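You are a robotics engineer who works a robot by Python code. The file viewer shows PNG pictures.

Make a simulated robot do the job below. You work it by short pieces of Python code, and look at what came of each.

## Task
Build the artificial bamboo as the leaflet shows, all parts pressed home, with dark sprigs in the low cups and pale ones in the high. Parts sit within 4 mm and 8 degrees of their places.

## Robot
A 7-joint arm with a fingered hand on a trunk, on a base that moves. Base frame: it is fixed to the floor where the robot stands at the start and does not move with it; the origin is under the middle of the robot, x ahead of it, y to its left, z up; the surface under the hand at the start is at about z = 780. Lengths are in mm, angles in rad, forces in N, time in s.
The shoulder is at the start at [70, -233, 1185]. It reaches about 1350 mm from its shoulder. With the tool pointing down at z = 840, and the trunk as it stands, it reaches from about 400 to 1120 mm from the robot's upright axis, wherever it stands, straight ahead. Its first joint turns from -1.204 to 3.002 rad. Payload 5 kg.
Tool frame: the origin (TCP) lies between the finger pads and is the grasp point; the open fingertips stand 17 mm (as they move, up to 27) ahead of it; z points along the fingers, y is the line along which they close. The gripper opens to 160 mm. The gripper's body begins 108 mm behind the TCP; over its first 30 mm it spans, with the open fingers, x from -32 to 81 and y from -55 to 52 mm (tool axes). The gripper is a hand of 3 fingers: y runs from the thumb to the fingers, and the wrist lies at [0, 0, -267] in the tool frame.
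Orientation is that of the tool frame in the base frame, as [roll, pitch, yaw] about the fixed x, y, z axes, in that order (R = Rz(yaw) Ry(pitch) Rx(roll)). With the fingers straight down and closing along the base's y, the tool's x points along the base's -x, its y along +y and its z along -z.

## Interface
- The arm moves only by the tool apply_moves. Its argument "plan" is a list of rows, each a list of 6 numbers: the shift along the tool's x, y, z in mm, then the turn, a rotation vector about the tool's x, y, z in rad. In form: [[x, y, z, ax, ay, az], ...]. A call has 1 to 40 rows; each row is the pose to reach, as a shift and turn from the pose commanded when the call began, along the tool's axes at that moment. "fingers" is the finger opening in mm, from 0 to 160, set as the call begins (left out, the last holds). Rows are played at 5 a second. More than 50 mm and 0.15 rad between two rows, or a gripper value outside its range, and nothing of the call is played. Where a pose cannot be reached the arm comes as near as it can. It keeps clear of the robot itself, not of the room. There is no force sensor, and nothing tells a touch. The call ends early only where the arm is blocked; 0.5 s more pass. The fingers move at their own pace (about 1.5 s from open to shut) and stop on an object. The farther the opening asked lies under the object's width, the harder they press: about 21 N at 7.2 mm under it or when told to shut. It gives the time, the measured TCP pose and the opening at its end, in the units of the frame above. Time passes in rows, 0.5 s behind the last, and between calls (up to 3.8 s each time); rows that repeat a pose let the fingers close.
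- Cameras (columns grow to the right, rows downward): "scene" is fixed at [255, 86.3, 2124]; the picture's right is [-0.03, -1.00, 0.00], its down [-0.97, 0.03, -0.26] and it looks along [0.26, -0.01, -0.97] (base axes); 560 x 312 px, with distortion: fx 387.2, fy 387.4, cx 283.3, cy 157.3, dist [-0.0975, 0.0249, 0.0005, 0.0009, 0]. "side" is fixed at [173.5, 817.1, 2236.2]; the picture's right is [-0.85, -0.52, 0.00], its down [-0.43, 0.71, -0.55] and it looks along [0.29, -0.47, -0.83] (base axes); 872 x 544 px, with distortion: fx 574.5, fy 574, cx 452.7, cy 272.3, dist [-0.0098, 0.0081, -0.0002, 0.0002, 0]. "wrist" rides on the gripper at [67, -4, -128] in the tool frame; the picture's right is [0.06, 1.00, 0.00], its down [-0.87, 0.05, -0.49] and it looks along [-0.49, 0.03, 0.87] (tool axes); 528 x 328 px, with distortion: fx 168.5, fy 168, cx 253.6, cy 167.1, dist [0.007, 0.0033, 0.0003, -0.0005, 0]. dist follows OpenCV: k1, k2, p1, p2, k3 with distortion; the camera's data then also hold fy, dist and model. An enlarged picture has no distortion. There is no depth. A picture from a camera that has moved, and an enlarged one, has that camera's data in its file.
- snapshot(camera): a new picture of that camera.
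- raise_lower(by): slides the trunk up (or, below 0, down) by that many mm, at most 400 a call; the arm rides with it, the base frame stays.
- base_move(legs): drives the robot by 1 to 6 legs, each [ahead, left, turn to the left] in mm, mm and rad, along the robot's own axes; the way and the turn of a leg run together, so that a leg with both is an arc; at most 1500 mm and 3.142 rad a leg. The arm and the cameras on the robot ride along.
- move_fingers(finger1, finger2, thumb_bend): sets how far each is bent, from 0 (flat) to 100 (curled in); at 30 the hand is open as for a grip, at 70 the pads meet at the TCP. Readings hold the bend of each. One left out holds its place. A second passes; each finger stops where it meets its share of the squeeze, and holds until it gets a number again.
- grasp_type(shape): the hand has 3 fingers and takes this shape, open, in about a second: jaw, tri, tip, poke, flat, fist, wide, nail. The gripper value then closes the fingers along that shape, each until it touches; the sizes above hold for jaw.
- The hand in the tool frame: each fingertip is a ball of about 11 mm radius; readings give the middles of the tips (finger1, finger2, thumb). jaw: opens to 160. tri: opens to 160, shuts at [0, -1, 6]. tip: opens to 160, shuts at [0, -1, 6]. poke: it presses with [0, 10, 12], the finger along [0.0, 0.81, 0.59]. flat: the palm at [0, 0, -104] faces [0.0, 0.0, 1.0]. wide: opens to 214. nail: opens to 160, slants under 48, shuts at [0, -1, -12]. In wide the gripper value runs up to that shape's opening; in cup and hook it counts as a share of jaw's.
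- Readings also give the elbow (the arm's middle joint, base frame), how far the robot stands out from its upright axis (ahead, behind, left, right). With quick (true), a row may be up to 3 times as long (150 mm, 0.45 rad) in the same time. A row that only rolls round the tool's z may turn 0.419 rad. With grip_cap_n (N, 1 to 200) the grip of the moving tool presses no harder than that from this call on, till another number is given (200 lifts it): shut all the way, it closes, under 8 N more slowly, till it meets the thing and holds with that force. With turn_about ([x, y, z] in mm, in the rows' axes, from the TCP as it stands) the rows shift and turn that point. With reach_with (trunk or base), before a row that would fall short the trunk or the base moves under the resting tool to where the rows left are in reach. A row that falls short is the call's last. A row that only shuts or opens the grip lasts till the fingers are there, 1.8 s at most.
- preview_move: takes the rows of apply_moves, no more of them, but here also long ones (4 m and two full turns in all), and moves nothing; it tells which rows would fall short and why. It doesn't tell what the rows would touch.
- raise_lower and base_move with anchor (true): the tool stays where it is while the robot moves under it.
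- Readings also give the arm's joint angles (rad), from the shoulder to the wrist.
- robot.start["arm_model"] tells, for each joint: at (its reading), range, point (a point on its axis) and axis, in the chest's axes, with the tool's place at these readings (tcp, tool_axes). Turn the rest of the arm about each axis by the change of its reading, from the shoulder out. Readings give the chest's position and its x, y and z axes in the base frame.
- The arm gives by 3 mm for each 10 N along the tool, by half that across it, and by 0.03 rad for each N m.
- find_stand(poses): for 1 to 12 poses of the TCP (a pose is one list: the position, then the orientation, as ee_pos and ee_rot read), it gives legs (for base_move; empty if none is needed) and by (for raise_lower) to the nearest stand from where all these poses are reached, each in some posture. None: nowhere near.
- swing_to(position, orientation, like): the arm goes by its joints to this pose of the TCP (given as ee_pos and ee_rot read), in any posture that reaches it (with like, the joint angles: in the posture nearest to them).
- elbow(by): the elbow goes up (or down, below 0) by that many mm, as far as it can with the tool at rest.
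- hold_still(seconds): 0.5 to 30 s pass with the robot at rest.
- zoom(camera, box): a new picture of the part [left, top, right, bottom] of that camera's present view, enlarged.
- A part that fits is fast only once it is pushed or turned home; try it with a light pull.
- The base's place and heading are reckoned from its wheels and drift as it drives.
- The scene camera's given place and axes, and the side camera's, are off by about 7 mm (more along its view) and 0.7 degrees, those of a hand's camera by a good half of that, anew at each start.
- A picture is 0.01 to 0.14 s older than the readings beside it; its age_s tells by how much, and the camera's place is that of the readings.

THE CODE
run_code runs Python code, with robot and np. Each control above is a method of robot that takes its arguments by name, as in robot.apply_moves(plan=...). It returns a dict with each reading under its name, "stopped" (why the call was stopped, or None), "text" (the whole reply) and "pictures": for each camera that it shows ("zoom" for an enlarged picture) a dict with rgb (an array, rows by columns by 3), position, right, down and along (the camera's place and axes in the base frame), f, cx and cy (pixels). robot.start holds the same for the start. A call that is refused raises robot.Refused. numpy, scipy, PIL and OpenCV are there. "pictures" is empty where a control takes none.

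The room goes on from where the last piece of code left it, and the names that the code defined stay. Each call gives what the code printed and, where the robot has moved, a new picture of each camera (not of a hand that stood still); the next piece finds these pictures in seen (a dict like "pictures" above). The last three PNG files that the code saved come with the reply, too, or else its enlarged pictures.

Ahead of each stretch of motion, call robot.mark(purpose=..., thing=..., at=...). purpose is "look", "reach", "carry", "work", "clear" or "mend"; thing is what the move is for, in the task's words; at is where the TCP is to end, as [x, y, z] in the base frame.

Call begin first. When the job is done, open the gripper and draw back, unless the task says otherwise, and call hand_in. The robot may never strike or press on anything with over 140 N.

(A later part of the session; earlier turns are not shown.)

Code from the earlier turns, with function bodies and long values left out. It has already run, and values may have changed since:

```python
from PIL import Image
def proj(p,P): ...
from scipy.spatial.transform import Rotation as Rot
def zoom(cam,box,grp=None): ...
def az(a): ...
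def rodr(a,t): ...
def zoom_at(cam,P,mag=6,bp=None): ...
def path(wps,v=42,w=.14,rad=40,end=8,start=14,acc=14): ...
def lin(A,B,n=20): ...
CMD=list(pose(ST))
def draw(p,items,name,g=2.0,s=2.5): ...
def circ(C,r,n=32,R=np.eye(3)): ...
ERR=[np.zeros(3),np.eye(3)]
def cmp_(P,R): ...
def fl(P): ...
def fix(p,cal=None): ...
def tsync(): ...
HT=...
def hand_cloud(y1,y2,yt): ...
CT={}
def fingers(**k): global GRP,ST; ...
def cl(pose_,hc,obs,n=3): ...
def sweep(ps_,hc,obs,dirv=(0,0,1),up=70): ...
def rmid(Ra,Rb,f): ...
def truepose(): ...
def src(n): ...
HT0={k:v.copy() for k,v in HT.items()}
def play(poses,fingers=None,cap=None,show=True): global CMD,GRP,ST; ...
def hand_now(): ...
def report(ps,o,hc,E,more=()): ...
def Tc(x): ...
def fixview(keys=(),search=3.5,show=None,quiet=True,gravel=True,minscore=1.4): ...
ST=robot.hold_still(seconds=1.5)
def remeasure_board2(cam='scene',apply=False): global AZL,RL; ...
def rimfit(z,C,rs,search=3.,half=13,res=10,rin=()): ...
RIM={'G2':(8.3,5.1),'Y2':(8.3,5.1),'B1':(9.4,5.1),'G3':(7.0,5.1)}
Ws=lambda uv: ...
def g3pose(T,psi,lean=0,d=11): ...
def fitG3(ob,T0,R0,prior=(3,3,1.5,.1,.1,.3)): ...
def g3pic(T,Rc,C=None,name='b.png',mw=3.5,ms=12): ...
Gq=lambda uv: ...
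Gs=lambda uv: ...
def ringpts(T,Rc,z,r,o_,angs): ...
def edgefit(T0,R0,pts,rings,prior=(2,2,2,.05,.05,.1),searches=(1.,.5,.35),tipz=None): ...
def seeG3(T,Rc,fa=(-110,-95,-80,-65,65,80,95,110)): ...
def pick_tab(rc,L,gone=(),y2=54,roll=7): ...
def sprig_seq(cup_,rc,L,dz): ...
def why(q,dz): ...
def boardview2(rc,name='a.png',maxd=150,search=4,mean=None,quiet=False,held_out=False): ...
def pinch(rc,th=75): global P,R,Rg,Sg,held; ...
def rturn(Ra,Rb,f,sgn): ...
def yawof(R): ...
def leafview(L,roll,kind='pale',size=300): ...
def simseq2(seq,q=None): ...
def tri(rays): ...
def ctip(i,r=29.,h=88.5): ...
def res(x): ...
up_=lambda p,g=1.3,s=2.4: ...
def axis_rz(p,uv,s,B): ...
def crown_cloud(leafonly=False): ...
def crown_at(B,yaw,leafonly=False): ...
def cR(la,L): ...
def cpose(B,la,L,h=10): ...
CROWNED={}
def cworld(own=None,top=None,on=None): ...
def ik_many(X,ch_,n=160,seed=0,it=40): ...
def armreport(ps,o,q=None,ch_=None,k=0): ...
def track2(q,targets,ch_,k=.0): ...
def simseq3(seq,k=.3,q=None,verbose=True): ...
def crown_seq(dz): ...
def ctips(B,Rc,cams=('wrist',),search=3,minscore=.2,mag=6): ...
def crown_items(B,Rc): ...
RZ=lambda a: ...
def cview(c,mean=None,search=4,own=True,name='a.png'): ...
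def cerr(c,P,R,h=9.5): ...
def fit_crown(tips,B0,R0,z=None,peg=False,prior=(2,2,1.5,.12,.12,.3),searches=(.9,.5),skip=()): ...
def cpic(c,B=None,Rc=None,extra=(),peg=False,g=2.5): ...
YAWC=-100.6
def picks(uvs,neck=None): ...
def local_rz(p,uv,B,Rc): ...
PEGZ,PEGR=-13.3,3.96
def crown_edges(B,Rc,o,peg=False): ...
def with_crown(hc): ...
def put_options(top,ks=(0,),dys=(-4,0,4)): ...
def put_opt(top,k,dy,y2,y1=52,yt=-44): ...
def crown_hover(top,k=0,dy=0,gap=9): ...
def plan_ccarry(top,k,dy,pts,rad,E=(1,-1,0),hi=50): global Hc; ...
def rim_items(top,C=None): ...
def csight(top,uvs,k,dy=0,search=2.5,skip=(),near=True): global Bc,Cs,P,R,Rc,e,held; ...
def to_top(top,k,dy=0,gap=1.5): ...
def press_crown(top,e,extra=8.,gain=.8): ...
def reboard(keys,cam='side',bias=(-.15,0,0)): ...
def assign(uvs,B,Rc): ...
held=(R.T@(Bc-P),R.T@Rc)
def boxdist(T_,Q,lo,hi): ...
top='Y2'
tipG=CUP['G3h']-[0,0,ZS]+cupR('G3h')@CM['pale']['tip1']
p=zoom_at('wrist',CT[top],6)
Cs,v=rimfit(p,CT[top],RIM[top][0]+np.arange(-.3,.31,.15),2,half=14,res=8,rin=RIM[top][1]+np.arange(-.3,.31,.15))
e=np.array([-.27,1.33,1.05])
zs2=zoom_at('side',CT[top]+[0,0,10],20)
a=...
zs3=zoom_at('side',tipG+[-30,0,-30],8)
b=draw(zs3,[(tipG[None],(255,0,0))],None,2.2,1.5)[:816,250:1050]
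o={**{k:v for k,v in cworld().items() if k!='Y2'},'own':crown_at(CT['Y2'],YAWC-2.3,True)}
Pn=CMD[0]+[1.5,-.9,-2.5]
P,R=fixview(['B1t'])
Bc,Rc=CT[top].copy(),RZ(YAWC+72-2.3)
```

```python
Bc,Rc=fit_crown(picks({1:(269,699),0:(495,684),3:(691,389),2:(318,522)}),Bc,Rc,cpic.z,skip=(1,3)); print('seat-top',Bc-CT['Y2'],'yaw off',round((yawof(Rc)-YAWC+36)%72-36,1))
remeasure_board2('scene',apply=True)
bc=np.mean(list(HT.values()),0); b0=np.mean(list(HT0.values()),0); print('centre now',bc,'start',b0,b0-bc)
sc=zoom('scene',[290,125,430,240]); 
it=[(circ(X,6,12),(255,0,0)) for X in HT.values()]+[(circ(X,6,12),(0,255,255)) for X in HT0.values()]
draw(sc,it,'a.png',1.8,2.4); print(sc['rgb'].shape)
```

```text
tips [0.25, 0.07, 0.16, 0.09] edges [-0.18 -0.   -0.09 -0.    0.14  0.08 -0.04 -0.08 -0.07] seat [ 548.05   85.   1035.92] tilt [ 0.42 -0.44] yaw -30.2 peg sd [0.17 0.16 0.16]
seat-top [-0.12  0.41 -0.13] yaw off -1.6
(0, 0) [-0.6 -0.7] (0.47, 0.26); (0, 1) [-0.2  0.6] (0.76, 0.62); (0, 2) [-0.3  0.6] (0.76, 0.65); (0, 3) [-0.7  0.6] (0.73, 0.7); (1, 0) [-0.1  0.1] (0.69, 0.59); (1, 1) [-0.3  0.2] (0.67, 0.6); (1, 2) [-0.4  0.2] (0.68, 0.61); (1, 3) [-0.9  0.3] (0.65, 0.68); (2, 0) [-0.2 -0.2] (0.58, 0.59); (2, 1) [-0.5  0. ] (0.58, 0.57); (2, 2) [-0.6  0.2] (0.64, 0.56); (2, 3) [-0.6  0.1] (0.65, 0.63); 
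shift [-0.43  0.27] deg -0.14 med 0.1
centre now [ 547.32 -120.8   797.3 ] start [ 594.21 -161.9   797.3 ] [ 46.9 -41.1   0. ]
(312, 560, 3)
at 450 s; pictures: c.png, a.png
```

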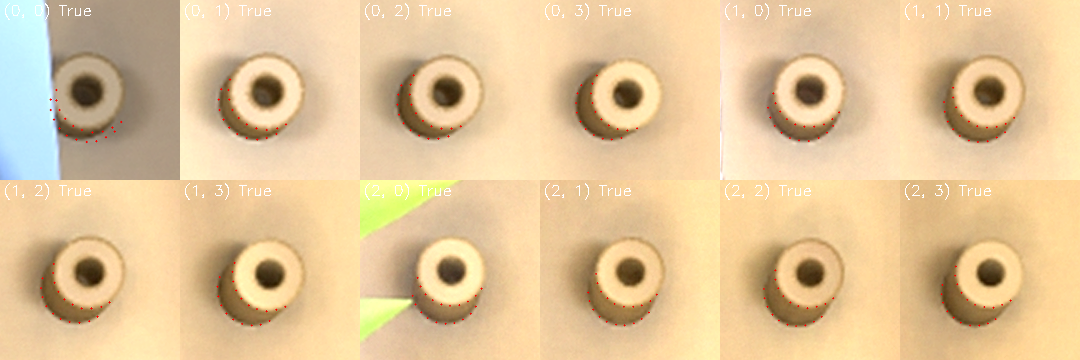

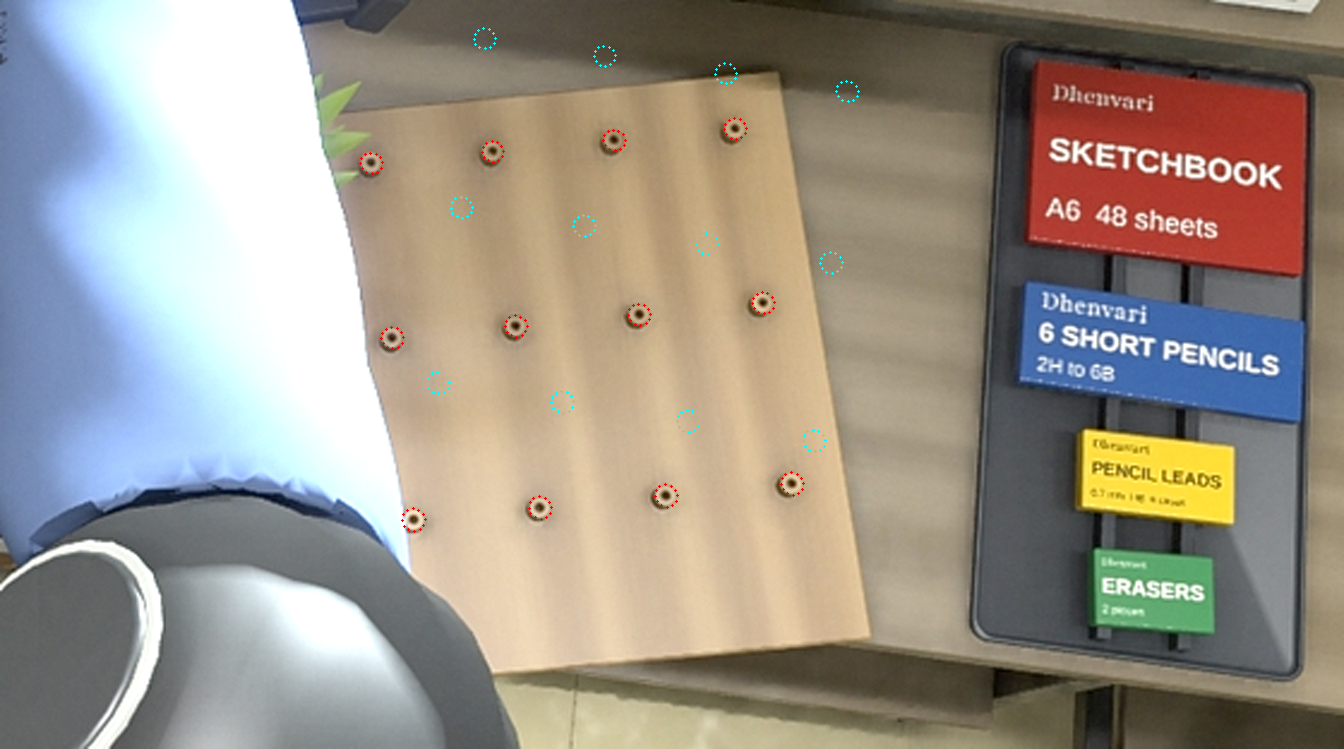

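```python
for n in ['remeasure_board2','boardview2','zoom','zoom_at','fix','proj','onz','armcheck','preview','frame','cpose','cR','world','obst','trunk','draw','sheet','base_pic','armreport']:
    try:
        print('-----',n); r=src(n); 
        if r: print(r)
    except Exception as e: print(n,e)
print(HT, HT0)
```

```text
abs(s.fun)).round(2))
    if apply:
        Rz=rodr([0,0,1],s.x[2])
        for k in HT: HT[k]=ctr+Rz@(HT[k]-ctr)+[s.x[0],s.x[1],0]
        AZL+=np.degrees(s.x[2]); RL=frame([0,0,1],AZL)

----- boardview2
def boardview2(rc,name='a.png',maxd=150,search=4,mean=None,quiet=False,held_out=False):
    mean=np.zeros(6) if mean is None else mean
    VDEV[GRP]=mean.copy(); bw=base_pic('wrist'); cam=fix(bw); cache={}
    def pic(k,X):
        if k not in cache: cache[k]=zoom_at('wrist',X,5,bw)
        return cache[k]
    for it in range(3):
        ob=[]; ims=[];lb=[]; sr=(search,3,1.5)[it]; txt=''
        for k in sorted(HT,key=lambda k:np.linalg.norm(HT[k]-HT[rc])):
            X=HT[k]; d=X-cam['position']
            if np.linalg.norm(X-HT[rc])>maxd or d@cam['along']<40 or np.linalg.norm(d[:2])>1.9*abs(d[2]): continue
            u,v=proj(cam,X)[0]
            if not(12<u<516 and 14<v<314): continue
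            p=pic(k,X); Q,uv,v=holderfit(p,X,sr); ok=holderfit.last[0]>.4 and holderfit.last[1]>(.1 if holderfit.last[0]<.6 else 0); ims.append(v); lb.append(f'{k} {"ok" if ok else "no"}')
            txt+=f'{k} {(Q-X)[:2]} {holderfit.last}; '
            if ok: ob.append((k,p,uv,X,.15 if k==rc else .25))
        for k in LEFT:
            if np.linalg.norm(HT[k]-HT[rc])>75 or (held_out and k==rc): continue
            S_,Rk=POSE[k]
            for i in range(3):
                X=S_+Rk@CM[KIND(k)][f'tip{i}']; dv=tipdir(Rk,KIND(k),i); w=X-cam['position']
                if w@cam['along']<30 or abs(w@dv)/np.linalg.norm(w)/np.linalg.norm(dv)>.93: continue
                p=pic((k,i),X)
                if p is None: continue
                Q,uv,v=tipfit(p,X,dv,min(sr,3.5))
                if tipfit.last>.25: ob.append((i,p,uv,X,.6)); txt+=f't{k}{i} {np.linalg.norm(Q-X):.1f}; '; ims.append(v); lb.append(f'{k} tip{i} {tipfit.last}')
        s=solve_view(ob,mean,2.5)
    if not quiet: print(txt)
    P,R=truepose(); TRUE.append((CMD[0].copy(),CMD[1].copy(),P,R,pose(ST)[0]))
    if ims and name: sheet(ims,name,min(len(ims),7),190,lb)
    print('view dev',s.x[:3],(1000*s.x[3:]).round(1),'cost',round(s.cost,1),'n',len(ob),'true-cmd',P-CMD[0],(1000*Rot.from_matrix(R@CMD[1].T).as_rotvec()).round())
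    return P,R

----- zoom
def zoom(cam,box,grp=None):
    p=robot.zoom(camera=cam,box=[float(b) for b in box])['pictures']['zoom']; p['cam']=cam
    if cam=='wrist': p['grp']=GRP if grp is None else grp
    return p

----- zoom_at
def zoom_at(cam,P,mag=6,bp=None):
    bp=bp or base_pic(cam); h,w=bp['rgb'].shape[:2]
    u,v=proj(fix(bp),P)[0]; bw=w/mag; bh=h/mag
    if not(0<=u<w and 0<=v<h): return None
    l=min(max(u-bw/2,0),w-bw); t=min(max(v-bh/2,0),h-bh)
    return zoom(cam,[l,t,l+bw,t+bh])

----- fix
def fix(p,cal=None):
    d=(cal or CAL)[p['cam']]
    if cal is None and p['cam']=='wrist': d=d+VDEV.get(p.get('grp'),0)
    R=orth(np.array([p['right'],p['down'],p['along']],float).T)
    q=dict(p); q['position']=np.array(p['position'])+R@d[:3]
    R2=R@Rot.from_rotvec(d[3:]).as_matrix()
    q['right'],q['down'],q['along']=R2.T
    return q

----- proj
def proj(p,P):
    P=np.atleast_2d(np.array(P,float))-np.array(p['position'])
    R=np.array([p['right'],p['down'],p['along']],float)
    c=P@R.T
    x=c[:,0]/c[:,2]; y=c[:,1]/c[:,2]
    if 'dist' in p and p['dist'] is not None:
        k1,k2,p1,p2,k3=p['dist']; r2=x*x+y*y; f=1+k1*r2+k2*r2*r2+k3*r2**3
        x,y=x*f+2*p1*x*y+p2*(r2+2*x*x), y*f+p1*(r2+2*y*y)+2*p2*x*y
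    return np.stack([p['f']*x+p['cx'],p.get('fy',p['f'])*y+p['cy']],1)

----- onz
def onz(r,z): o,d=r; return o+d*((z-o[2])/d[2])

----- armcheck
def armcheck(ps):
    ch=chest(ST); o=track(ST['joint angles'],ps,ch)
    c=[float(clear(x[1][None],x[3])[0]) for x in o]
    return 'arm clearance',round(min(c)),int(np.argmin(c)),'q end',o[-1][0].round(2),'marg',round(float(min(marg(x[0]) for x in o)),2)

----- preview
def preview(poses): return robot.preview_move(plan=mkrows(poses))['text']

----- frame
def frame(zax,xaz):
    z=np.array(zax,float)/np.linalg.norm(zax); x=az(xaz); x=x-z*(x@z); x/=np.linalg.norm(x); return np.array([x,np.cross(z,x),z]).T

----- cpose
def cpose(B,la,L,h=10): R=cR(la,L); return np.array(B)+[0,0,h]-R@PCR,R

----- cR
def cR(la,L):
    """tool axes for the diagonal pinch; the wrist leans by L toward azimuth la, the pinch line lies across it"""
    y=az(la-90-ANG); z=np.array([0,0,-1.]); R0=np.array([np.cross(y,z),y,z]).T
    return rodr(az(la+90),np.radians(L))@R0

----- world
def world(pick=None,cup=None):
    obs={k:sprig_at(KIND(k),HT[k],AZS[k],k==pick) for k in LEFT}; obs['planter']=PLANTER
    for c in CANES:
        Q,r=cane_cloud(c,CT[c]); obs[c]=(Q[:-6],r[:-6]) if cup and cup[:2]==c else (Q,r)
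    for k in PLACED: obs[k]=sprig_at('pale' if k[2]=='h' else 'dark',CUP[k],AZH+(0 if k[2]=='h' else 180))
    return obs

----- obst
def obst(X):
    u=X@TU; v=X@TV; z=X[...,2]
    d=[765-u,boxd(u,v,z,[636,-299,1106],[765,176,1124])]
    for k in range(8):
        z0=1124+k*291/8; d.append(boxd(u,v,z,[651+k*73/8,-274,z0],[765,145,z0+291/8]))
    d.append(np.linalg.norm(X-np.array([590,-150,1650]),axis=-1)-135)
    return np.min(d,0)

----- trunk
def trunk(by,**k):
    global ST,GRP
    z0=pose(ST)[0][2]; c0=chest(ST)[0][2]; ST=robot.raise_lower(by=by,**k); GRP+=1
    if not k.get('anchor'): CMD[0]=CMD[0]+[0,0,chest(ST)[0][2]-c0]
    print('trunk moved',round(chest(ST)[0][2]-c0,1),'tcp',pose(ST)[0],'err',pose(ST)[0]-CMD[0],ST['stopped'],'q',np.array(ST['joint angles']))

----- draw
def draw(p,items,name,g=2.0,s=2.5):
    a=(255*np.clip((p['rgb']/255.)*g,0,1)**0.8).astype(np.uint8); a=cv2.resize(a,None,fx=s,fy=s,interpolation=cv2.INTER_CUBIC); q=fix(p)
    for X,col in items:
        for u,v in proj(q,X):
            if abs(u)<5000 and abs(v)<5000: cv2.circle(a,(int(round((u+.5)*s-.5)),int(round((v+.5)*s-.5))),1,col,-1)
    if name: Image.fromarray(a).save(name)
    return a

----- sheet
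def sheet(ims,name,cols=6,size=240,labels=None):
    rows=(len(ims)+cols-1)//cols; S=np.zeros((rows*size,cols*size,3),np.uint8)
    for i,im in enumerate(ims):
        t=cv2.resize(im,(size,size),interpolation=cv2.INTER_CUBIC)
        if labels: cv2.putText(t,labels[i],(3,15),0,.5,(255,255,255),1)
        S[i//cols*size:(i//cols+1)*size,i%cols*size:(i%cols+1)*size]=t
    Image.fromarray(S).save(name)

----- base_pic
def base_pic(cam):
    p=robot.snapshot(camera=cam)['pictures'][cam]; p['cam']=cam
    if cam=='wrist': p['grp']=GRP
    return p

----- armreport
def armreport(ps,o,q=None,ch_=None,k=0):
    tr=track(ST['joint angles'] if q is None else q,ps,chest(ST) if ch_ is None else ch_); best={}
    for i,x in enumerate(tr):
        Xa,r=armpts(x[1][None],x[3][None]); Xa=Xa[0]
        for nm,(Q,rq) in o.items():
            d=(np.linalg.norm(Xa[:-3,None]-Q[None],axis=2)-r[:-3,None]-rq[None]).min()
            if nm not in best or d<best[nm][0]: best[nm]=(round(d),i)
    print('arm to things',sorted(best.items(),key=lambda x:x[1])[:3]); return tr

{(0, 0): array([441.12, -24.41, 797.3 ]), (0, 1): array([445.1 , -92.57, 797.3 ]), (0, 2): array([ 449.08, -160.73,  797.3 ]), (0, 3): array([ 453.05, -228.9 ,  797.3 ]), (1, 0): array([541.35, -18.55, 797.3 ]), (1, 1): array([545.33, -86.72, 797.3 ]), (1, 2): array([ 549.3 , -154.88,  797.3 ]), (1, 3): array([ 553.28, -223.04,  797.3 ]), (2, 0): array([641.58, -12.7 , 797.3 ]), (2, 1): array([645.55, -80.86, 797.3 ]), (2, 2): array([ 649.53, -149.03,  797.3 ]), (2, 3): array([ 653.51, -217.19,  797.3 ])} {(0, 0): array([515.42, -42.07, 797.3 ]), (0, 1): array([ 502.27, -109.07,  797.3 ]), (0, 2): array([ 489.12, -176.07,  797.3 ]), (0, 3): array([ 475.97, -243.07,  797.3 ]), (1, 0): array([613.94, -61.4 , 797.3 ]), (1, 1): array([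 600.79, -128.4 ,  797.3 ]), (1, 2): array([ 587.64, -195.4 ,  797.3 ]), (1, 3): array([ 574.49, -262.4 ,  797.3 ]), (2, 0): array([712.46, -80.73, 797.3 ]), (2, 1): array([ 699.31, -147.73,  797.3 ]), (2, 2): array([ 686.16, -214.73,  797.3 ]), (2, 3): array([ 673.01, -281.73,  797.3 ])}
at 450 s; pictures: none, as the robot has not moved
```

```python
from PIL import Image
a=robot.snapshot(camera='scene')['pictures']['scene']; b=robot.snapshot(camera='side')['pictures']['side']
z=robot.zoom(camera='scene',box=[280,110,440,250])['pictures']['zoom']
Image.fromarray(z['rgb']).save('z1.png'); Image.fromarray(b['rgb']).save('z2.png')
s0=robot.start['pictures']['scene']['rgb']; Image.fromarray(s0[110:250,280:440]).resize((960,840),Image.LANCZOS).save('z3.png')
print(z['rgb'].shape)
```

```text
(312, 560, 3)
at 450 s; pictures: z1.png, z2.png, z3.png
```

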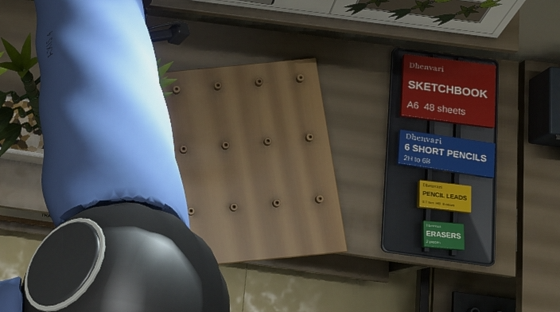

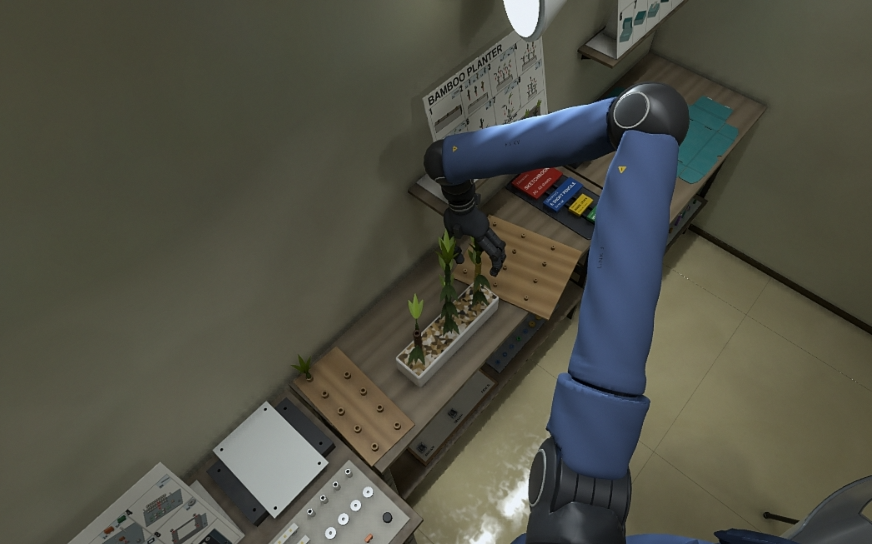

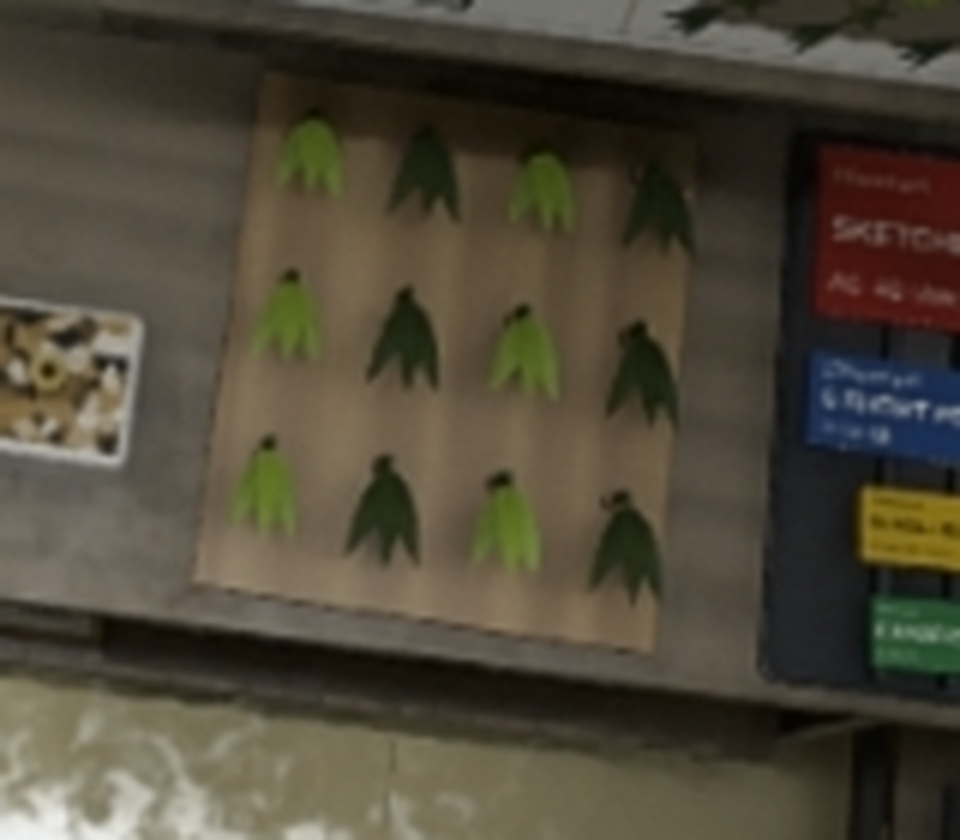

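```python
tsync(); P0,R0=truepose(); print(P0,ERR[0],ST['fingertips'])
hc=hand_now(); o=cworld(top='Y2')
s0=dict(robot.start['pictures']['scene']); s0['cam']='scene'; q=fix(s0)
def ray_(p,u,v):
    from scipy.optimize import least_squares
    return least_squares(lambda x:proj(p,[x[0],x[1],786.3])[0]-[u,v],[550,-100]).x
C0=np.array([ray_(q,280+(u+.5)/6-.5,110+(v+.5)/6-.5) for u,v in [(265,70),(697,137),(655,652),(193,585)]]); print('start corners',C0,C0.mean(0))
H0=np.array([HT0[k][:2] for k in HT0]);H1=np.array([HT[k][:2] for k in HT0])
th=np.arctan2(*(H1[3]-H1[0])[::-1])-np.arctan2(*(H0[3]-H0[0])[::-1]); Rt=rodr([0,0,1],th)[:2,:2]
C1=(C0-H0.mean(0))@Rt.T+H1.mean(0); print('now',C1,C1.mean(0),np.degrees(th),'off',C1.mean(0)-C0.mean(0))
for k in [(0,0),(0,1),(1,0)]:
  for rho in (110,150,200):
    c=C1.mean(0).copy(); t=0; r0=HT[k][:2]-c; d=(HT0[k]-HT[k])[:2]/200
    for i in range(200):
        r=rodr([0,0,1],t)[:2,:2]@r0; rp=np.array([-r[1],r[0]]); f=np.linalg.solve(np.eye(2)+np.outer(rp,rp)/rho**2,d); c+=f; t+=rp@f/rho**2
    print(k,rho,'end off',c-C0.mean(0),round(np.degrees(th+t),1),'force az',round(np.degrees(np.arctan2(f[1],f[0]))))
for dx,dy in [(0,0),(0,-4),(-3,-4),(3,-4),(0,-8),(-4,-8),(4,-8)]:
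    r={}
    for s in np.arange(0,111,4):
        for a,d,t in cl((P0+[dx*min(s/40,1),dy*min(s/40,1),s],R0),hc,o,5):
            if s>=8 and(a not in r or d<r[a][0]): r[a]=(d,t,int(s))
    print(dx,dy,sorted(r.items(),key=lambda x:x[1][0])[:4])
```

```text
[ 555.06   92.12 1041.12] [ 1.39 -1.06 -1.55] [[15.2, 56.0, 6.8], [-15.0, 58.5, 5.8], [-0.3, -43.0, 4.8]]
start corners [[ 753.18  -55.01]
 [ 699.86 -316.94]
 [ 388.65 -258.35]
 [ 438.29    6.27]] [ 570.   -156.01]
now [[ 674.6    22.36]
 [ 688.3  -244.59]
 [ 372.31 -265.47]
 [ 354.38    3.16]] [ 522.4  -121.14] 14.44297598060759 off [-47.6   34.87]
(0, 0) 110 end off [2.08 1.  ] 1.0 force az -36
(0, 0) 150 end off [9.72 5.18] 5.0 force az -28
(0, 0) 200 end off [15.59  8.88] 8.1 force az -23
(0, 1) 110 end off [ 8.93 16.71] 13.2 force az -18
(0, 1) 150 end off [ 9.18 17.35] 13.7 force az -17
(0, 1) 200 end off [ 9.33 17.75] 14.0 force az -17
(1, 0) 110 end off [-11.29   6.07] -7.0 force az -29
(1, 0) 150 end off [-0.38  0.16] -0.2 force az -33
(1, 0) 200 end off [ 8.25 -3.42] 4.9 force az -33
0 0 [('G3h', (2.8, 'palm', 8)), ('topY2', (5.4, 'f1', 8)), ('G2h', (6.4, 'th', 32)), ('Y2l', (21.5, 'f2t', 8))]
0 -4 [('G3h', (3.6, 'palm', 8)), ('topY2', (6.1, 'f1', 8)), ('G2h', (8.9, 'th', 28)), ('Y2l', (22.0, 'f2t', 8))]
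-3 -4 [('G3h', (3.6, 'palm', 8)), ('topY2', (6.1, 'f1', 8)), ('G2h', (8.1, 'th', 28)), ('Y2l', (22.2, 'f2t', 8))]
3 -4 [('G3h', (3.6, 'palm', 8)), ('topY2', (6.0, 'f1', 8)), ('G2h', (9.9, 'th', 28)), ('Y2l', (21.9, 'f2t', 8))]
0 -8 [('G3h', (4.4, 'palm', 8)), ('topY2', (6.6, 'f2', 8)), ('G2h', (11.4, 'th', 24)), ('Y2l', (22.6, 'f2t', 8))]
-4 -8 [('G3h', (4.4, 'palm', 8)), ('topY2', (6.8, 'f1', 8)), ('G2h', (10.4, 'th', 28)), ('Y2l', (22.8, 'f2t', 8))]
4 -8 [('G3h', (4.4, 'palm', 8)), ('topY2', (6.4, 'f2', 8)), ('G2h', (12.4, 'th', 24)), ('Y2l', (22.4, 'f2t', 8))]
at 450 s; pictures: none, as the robot has not moved
```

```python
def pushR(ya,L):
    y=az(ya); z=np.array([0,0,-1.]); return rodr(az(ya+90),np.radians(L))@np.array([np.cross(y,z),y,z]).T
tp=np.array(ST['fingertips']); FM=(tp[0]+tp[1])/2
YA=153; Rp=pushR(YA,10)
def pushP(H,back,h): return np.array([H[0],H[1],786.3+h])+az(YA)*(8+back)-Rp@FM
print(Rp@tp.T)
Ph=pushP(HT[(0,0)],14,55); Pa=pushP(HT[(0,0)],9,12.5); Pe=pushP(HT0[(0,0)],0,12.5); print(Ph,Pa,Pe)
E=ERR[0]
up1=(P0+[2,-6,40],R0); up2=(P0+[2,-8,118],R0)
m1=(np.array([490,0,1165.]),rmid(R0,Rp,.35)); m2=(Ph+[-12,-8,130],rmid(R0,Rp,.95))
wps=[cmp_(*x) for x in (up1,up2,m1,m2,(Ph,Rp))]
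ps=path(wps,rad=[15,25,60,60],start=8,acc=10)
report(ps,o,hc,E,[cmp_(Pa,Rp),cmp_(Pe,Rp)])
tr=armreport(ps+lin(ps[-1],cmp_(Pa,Rp),3)+lin(cmp_(Pa,Rp),cmp_(Pe,Rp),4),o)
for i,(P,R) in enumerate(ps): print(i,P.round(),cl((P+E,ERR[1]@R),hc,o))
for x in lin((Pa,Rp),(Pe,Rp),4): print(x[0],cl(x,hc,o,4))
```

```text
[[-54.99 -43.62  38.61]
 [ 10.96  39.06 -19.34]
 [-16.42 -15.87   2.74]]
[470.83 -39.43 857.45] [475.28 -41.7  814.95] [557.6  -63.44 814.95]
17 rows [('topY2', (3.9, 'f2', 0)), ('G3h', (4.9, 'palm', 0)), ('G2h', (10.8, 'th', 1)), ('board', (44.0, 'f1t', 16)), ('shelf', (48.6, 'th', 4)), ('Y2h', (60.3, 'th', 8))]
('arm clearance', 45, 0, 'q end', array([ 0.83,  1.96, -1.62,  1.7 , -0.67,  0.08, -0.92]), 'marg', 0.21)
every row is in reach
arm to things [('Y2h', (34, 23)), ('topY2', (43, 23)), ('Y1h', (76, 23))]
0 [ 554.   92. 1052.] [('G3h', 4.1, 'palm'), ('topY2', 6.9, 'f1'), ('G2h', 16.2, 'th')]
1 [ 555.   89. 1070.] [('G2h', 10.8, 'th'), ('G3h', 10.8, 'palm'), ('topY2', 13.9, 'f2')]
2 [ 556.   87. 1099.] [('topY2', 13.7, 'f1'), ('G2h', 15.7, 'tht'), ('G3h', 24.2, 'th')]
3 [ 556.   86. 1137.] [('G3h', 16.5, 'th'), ('topY2', 17.4, 'f1t'), ('G2h', 36.1, 'tht')]
4 [ 539.   64. 1162.] [('topY2', 12.0, 'tht'), ('G3h', 37.8, 'th'), ('shelf', 56.4, 'th')]
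5 [ 513.   31. 1163.] [('topY2', 26.9, 'tht'), ('Y2h', 69.7, 'tht'), ('shelf', 71.1, 'th')]
6 [ 490.    2. 1145.] [('topY2', 48.8, 'tht'), ('Y2h', 71.0, 'tht'), ('shelf', 85.7, 'th')]
7 [ 478.  -14. 1109.] [('Y2h', 64.7, 'tht'), ('topY2', 67.9, 'th'), ('shelf', 84.2, 'th')]
8 [ 471.  -25. 1069.] [('Y2h', 60.4, 'th'), ('shelf', 86.1, 'th'), ('topY2', 87.4, 'th')]
9 [ 465.  -35. 1029.] [('Y2h', 71.3, 'th'), ('topY2', 90.3, 'palm'), ('Y1h', 91.3, 'tht')]
10 [461. -42. 988.] [('Y2h', 80.5, 'th'), ('Y1h', 87.4, 'th'), ('topY2', 93.8, 'palm')]
11 [461. -43. 952.] [('Y1h', 84.9, 'th'), ('Y2h', 90.6, 'palm'), ('topY2', 101.0, 'palm')]
12 [464. -42. 922.] [('Y1h', 79.9, 'th'), ('Y2h', 85.9, 'palm'), ('planter', 98.4, 'f2t')]
13 [466. -41. 897.] [('Y1h', 80.0, 'th'), ('board', 81.9, 'f1t'), ('planter', 85.1, 'f2t')]
14 [468. -40. 878.] [('board', 63.4, 'f1t'), ('planter', 78.7, 'f2t'), ('Y1h', 84.1, 'th')]
15 [469. -39. 865.] [('board', 50.3, 'f1t'), ('planter', 76.3, 'f2t'), ('Y1h', 81.4, 'palm')]
16 [469. -38. 859.] [('board', 43.7, 'f1t'), ('planter', 75.5, 'f2t'), ('Y1h', 79.9, 'palm')]
[495.86 -47.14 814.95] [('board', 1.2, 'f1t'), ('planter', 61.7, 'f2'), ('Y1h', 67.4, 'palm'), ('Y1', 96.5, 'palm')]
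[516.44 -52.57 814.95] [('board', 1.2, 'f1t'), ('planter', 51.5, 'f2'), ('Y1h', 56.5, 'palm'), ('Y1', 91.6, 'palm')]
[537.02 -58.01 814.95] [('board', 1.2, 'f1t'), ('planter', 46.6, 'f2'), ('Y1h', 49.9, 'palm'), ('Y1', 87.1, 'palm')]
[557.6  -63.44 814.95] [('board', 1.2, 'f1t'), ('planter', 45.4, 'f2'), ('Y1h', 48.6, 'palm'), ('Y1', 81.6, 'palm')]
at 450 s; pictures: scene, wrist, side
```

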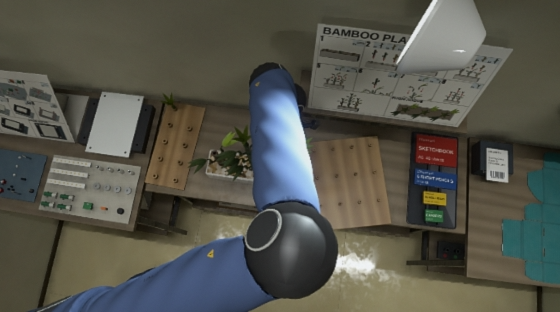

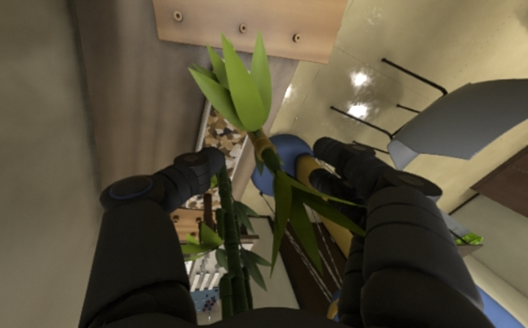

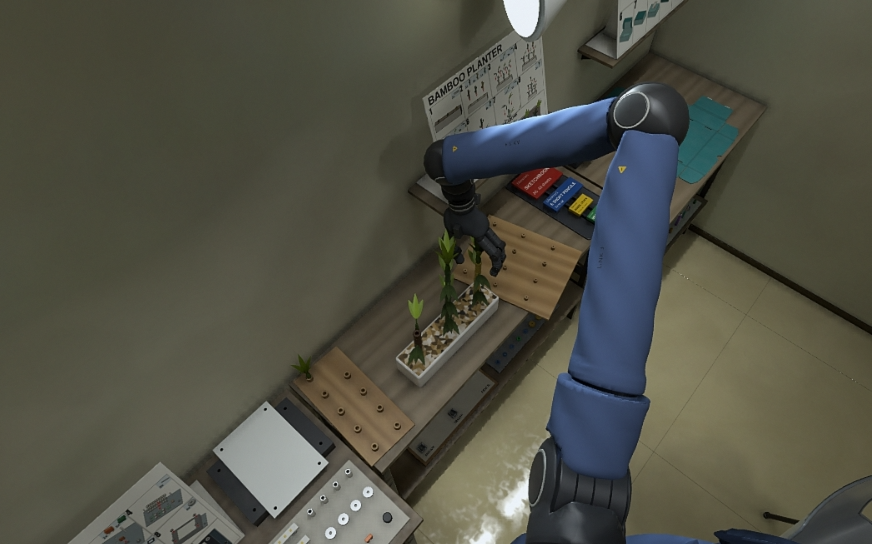

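```python
for YA,L in [(153,10),(165,10),(168,14),(172,16),(175,12)]:
    Rp=pushR(YA,L); Ph=pushP(HT[(0,0)],14,55); Pa=pushP(HT[(0,0)],9,12.5); Pe=pushP(HT0[(0,0)],0,12.5)
    up1=(P0+[2,-6,40],R0); up2=(P0+[2,-8,126],R0)
    m1=(np.array([485,-5,1170.]),rmid(R0,Rp,.35)); m2=(Ph+[-6,-8,140],rmid(R0,Rp,.95))
    ps=path([cmp_(*x) for x in (up1,up2,m1,m2,(Ph,Rp))],rad=[15,25,60,60],start=8,acc=10)
    print(YA,L); report(ps,o,hc,E,[cmp_(Pa,Rp),cmp_(Pe,Rp)])
    tr=armreport(ps+lin(ps[-1],cmp_(Pa,Rp),3)+lin(cmp_(Pa,Rp),cmp_(Pe,Rp),4),o); print(tr[-1][1].round())
```

```text
153 10
18 rows [('topY2', (3.8, 'f2', 0)), ('G3h', (4.9, 'palm', 0)), ('G2h', (10.7, 'th', 1)), ('shelf', (25.0, 'th', 2)), ('board', (44.0, 'f1t', 17)), ('Y2h', (63.7, 'th', 9))]
('arm clearance', 44, 0, 'q end', array([ 0.83,  1.96, -1.62,  1.7 , -0.67,  0.08, -0.92]), 'marg', 0.2)
every row is in reach
arm to things [('Y2h', (34, 24)), ('topY2', (43, 24)), ('Y1h', (76, 24))]
[[  86.  634. 1335.]
 [ 118.  552. 1335.]
 [ 129.  390. 1378.]
 [ 184.    6. 1454.]
 [ 500.  -30. 1171.]
 [ 516.  -44. 1079.]
 [ 524.  -48. 1025.]]
165 10
18 rows [('topY2', (3.8, 'f2', 0)), ('G3h', (4.9, 'palm', 0)), ('G2h', (10.7, 'th', 1)), ('Y2l', (18.6, 'f2t', 0)), ('shelf', (25.0, 'th', 2)), ('board', (43.9, 'f1t', 17))]
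('arm clearance', 44, 0, 'q end', array([ 0.82,  1.97, -1.61,  1.7 , -0.64,  0.11, -1.12]), 'marg', 0.2)
every row is in reach
arm to things [('Y2h', (34, 24)), ('topY2', (43, 24)), ('Y1h', (76, 24))]
[[  86.  634. 1335.]
 [ 118.  552. 1335.]
 [ 129.  390. 1379.]
 [ 185.    7. 1457.]
 [ 499.  -30. 1171.]
 [ 516.  -43. 1079.]
 [ 525.  -45. 1025.]]
168 14
18 rows [('topY2', (3.8, 'f2', 0)), ('G3h', (4.9, 'palm', 0)), ('G2h', (10.8, 'th', 1)), ('Y2l', (18.6, 'f2t', 0)), ('shelf', (24.9, 'th', 2)), ('board', (44.0, 'f1t', 17))]
('arm clearance', 44, 0, 'q end', array([ 0.9 ,  2.  , -1.68,  1.74, -0.58,  0.07, -1.19]), 'marg', 0.19)
every row is in reach
arm to things [('Y2h', (47, 24)), ('topY2', (51, 24)), ('Y2', (85, 24))]
[[  86.  634. 1335.]
 [ 118.  552. 1335.]
 [ 122.  389. 1378.]
 [ 159.    4. 1455.]
 [ 474.  -29. 1170.]
 [ 497.  -39. 1079.]
 [ 510.  -42. 1026.]]
172 16
18 rows [('topY2', (3.8, 'f2', 0)), ('G3h', (4.9, 'palm', 0)), ('G2h', (10.8, 'th', 1)), ('Y2l', (18.6, 'f2t', 0)), ('shelf', (24.9, 'th', 2)), ('board', (44.0, 'f1t', 17))]
('arm clearance', 44, 0, 'q end', array([ 0.93,  2.02, -1.72,  1.75, -0.54,  0.06, -1.27]), 'marg', 0.19)
every row is in reach
arm to things [('Y2h', (55, 24)), ('topY2', (58, 24)), ('Y2', (89, 24))]
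[[  86.  634. 1335.]
 [ 118.  552. 1335.]
 [ 118.  389. 1378.]
 [ 146.    3. 1454.]
 [ 461.  -31. 1169.]
 [ 487.  -39. 1079.]
 [ 502.  -41. 1026.]]
175 12
18 rows [('topY2', (3.8, 'f2', 0)), ('G3h', (4.9, 'palm', 0)), ('G2h', (10.8, 'th', 1)), ('Y2l', (18.6, 'f2t', 0)), ('shelf', (24.9, 'th', 2)), ('board', (43.9, 'f1t', 17))]
('arm clearance', 44, 0, 'q end', array([ 0.85,  1.98, -1.65,  1.72, -0.59,  0.12, -1.29]), 'marg', 0.19)
every row is in reach
arm to things [('Y2h', (41, 24)), ('topY2', (48, 24)), ('Y1h', (82, 24))]
[[  86.  634. 1335.]
 [ 118.  552. 1335.]
 [ 126.  390. 1379.]
 [ 173.    6. 1458.]
 [ 485.  -31. 1171.]
 [ 506.  -42. 1079.]
 [ 517.  -43. 1026.]]
at 450 s; pictures: scene, wrist, side
```

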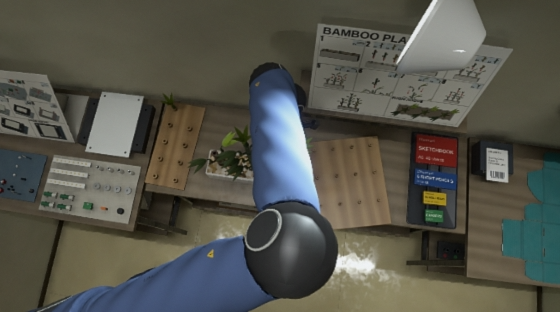

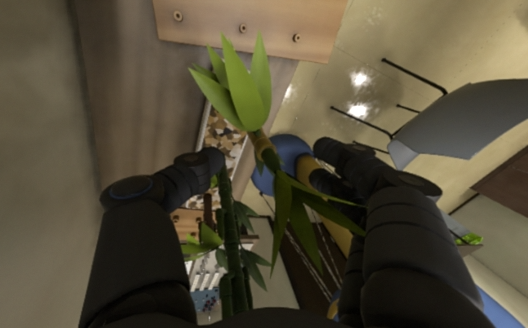

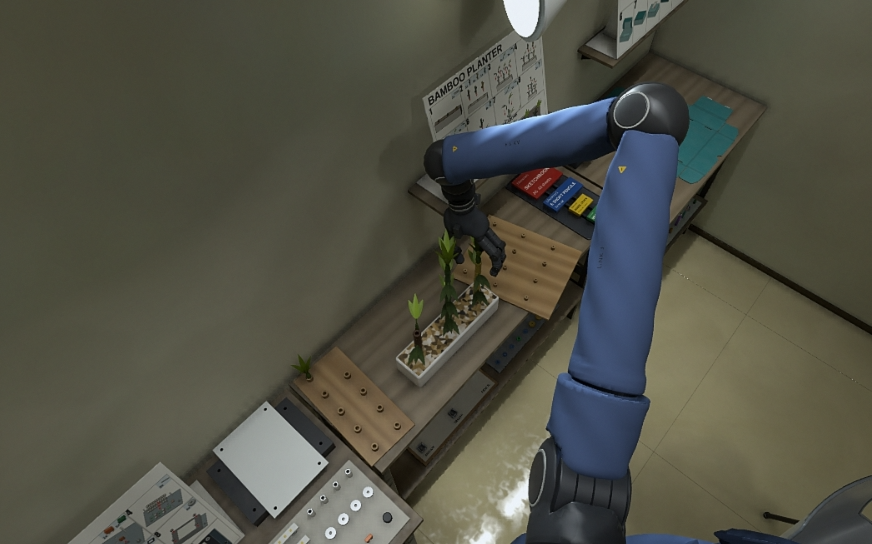

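```python
YA,L=165,14
Rp=pushR(YA,L); Ph=pushP(HT[(0,0)],14,55); Pa=pushP(HT[(0,0)],9,12.5); Pe=pushP(HT0[(0,0)],0,12.5)
up1=(P0+[2,-6,40],R0); up2=(P0+[0,-8,124],R0)
m1=(np.array([485,-5,1168.]),rmid(R0,Rp,.35)); m2=(Ph+[-6,-8,140],rmid(R0,Rp,.95))
ps=path([cmp_(*x) for x in (up1,up2,m1,m2,(Ph,Rp))],rad=[15,25,60,60],start=8,acc=10)
report(ps,o,hc,E,[cmp_(Pa,Rp),cmp_(Pe,Rp)])
robot.mark(purpose='mend',thing='sprig board',at=[float(x) for x in Pe.round()])
play(ps)
P,R=boardview2((0,0),maxd=230); print(P,Ph,Rot.from_matrix(R@Rp.T).as_rotvec(),ST['fingertips'])
```

```text
18 rows [('topY2', (3.8, 'f2', 0)), ('G3h', (4.9, 'palm', 0)), ('G2h', (10.8, 'th', 1)), ('Y2l', (18.6, 'f2t', 0)), ('shelf', (25.1, 'th', 2)), ('board', (44.0, 'f1t', 17))]
('arm clearance', 44, 0, 'q end', array([ 0.9 ,  2.  , -1.68,  1.74, -0.58,  0.05, -1.13]), 'marg', 0.19)
every row is in reach
t 453.8 rows 18 tcp [470.5 -32.  862.1] err [-0.2  -0.46 -0.71] rot err(mrad) [ 3. -1.  1.] gap 88.3 q [ 0.87  2.18 -1.7   1.94 -0.55  0.03 -1.14] elb [  82.   26. 1518.]
(0, 0) [0. 0.] (0.86, 0.73); (0, 1) [0. 0.] (0.7, 0.23); (1, 0) [0.1 0. ] (0.78, 0.52); (1, 1) [ 0.  -0.1] (0.85, 0.63); (1, 2) [0. 0.] (0.85, 0.68); (2, 0) [ 0.  -0.1] (0.38, 0.44); (2, 1) [0. 0.] (0.79, 0.49); 
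view dev [-2.04 -3.03  0.66] [ 1.1 -0.7 -0.9] cost 1.3 n 6 true-cmd [ 1.11 -2.94 -2.17] [ 1. -2.  1.]
[471.81 -34.48 860.64] [472.08 -32.6  861.26] [0.01 0.   0.  ] [[14.4, 57.6, 8.2], [-15.0, 58.5, 5.8], [-0.4, -42.9, 5.4]]
at 454 s; pictures: scene, wrist, side, a.png
```

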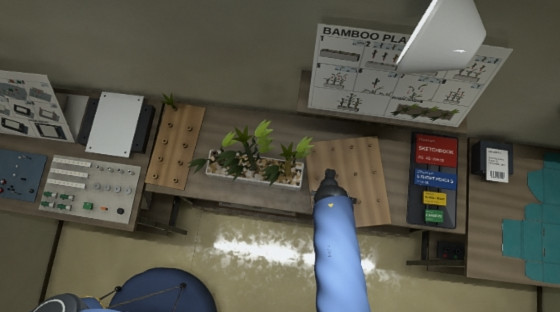

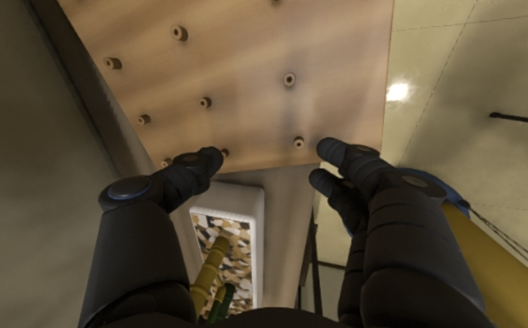

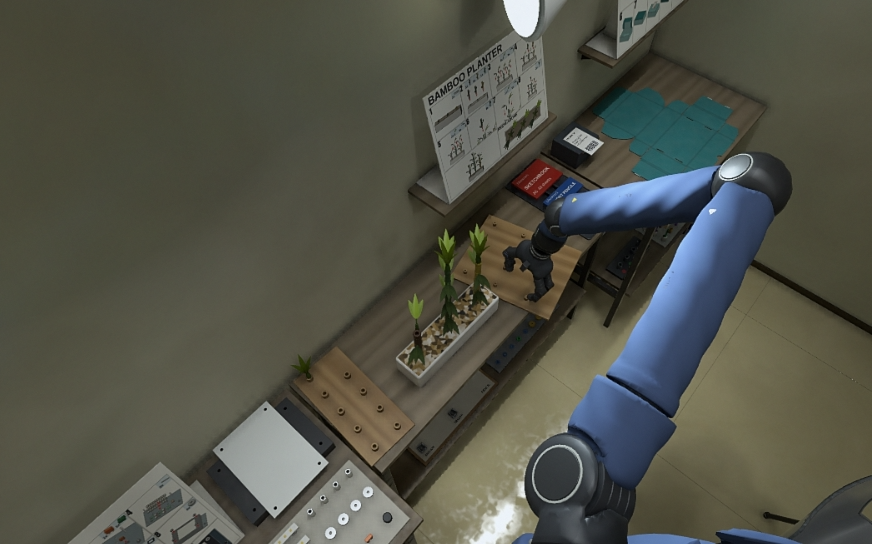

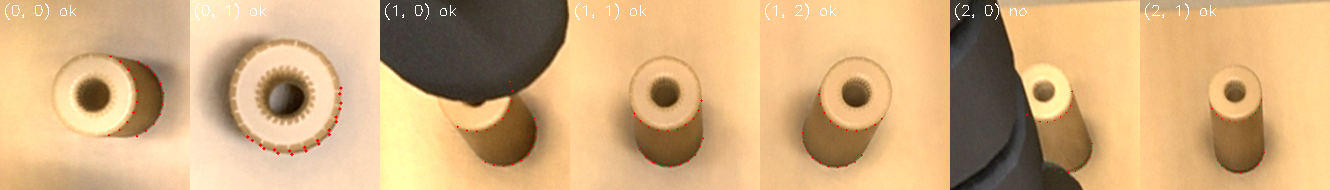

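```python
tsync(); tp=np.array(ST['fingertips']); FM=(tp[0]+tp[1])/2; hc=hand_now(); E=ERR[0]
Rp2=rodr(az(YA),0.0)@Rp
for a in (-.04,.04): print(a,(rodr(az(YA),a)@Rp@tp.T)[2])
print((Rp@tp.T)[2])
Pa=pushP(HT[(0,0)],10,13.8); Pe=pushP(HT0[(0,0)]+[-2,-3,0],0,13.8)
ps=path([cmp_(Pa,Rp),cmp_(Pe,Rp)],v=14,rad=6,start=10,end=6)
report(ps,cworld(),hc,E); armreport(ps,cworld())
for P_,R_1 in ps: print((P_+E+Rp@FM).round(1))
```

```text
-0.04 [-22.45 -19.16   5.15]
0.04 [-21.3  -20.36   5.12]
[-21.89 -19.78   5.14]
10 rows [('board', (1.9, 'f1t', 3)), ('Y1h', (38.1, 'palm', 9)), ('planter', (55.3, 'f2', 8))]
('arm clearance', 96, 9, 'q end', array([ 0.88,  2.  , -1.67,  1.75, -0.59,  0.04, -1.13]), 'marg', 0.42)
every row is in reach
arm to things [('Y2h', (48, 9)), ('topY2', (50, 9)), ('Y2', (85, 9))]
[420.3 -20.  829.2]
[421.9 -19.9 816. ]
[423.9 -19.9 803. ]
[436.  -23.2 800.1]
[449.  -26.9 800.1]
[461.3 -30.4 800.1]
[474.3 -34.1 800.1]
[487.3 -37.8 800.1]
[499.5 -41.3 800.1]
[505.7 -43.  800.1]
at 454 s; pictures: scene, wrist, side
```

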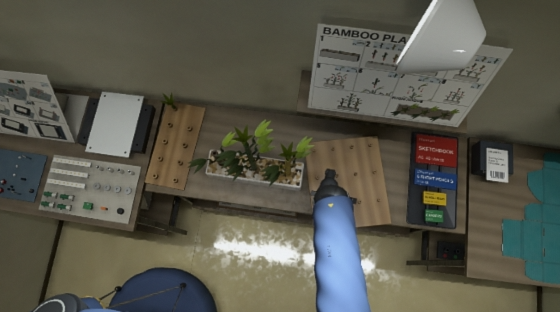

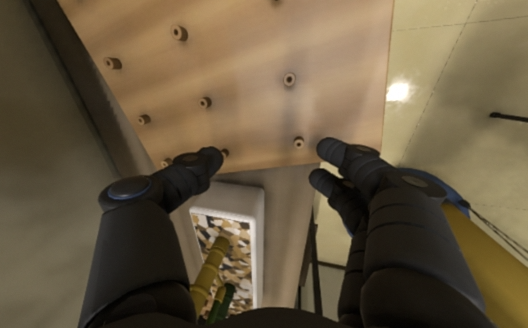

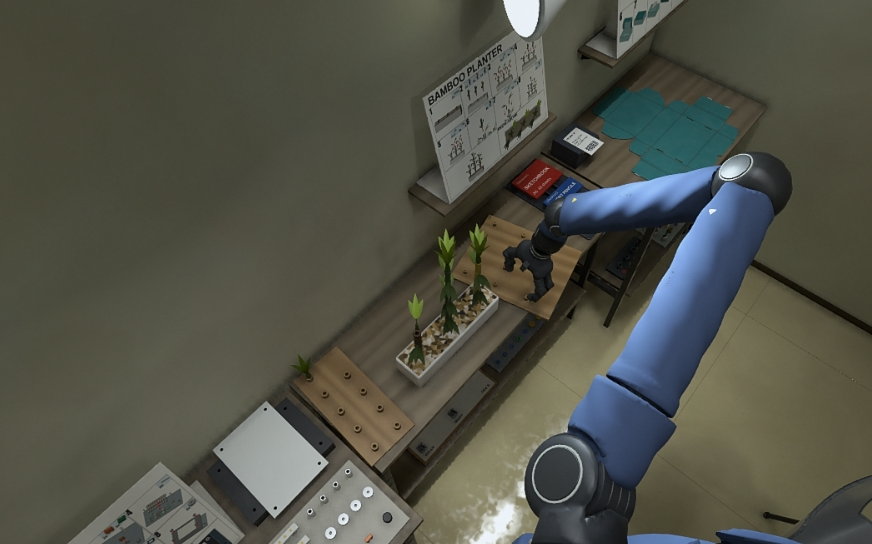

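```python
Rp=rodr(az(YA),0.03)@Rp
Pa=pushP(HT[(0,0)],10,13.2); Pe=pushP(HT0[(0,0)]+[-2,-3,0],0,13.2)
ps=path([cmp_(Pa,Rp),cmp_(Pe,Rp)],v=12,rad=6,start=10,end=6)
robot.mark(purpose='mend',thing='sprig board',at=[float(x) for x in Pe.round()])
play(ps); print(ST['fingertips'])
z=robot.zoom(camera='scene',box=[280,110,440,250])['pictures']['zoom']; Image.fromarray(z['rgb']).resize((1120,624),Image.LANCZOS).save('z1.png')
```

```text
t 456.3 rows 11 tcp [557.9 -53.9 822.5] err [ 0.47 -0.02 -0.  ] rot err(mrad) [ 3. -1.  2.] gap 87.7 q [ 0.88  2.01 -1.66  1.77 -0.6   0.   -1.13] elb [ 154.    7. 1464.]
[[14.7, 58.5, 5.3], [-15.2, 59.4, 6.1], [-0.7, -43.0, 4.7]]
at 456 s; pictures: scene, wrist, side, z1.png
```

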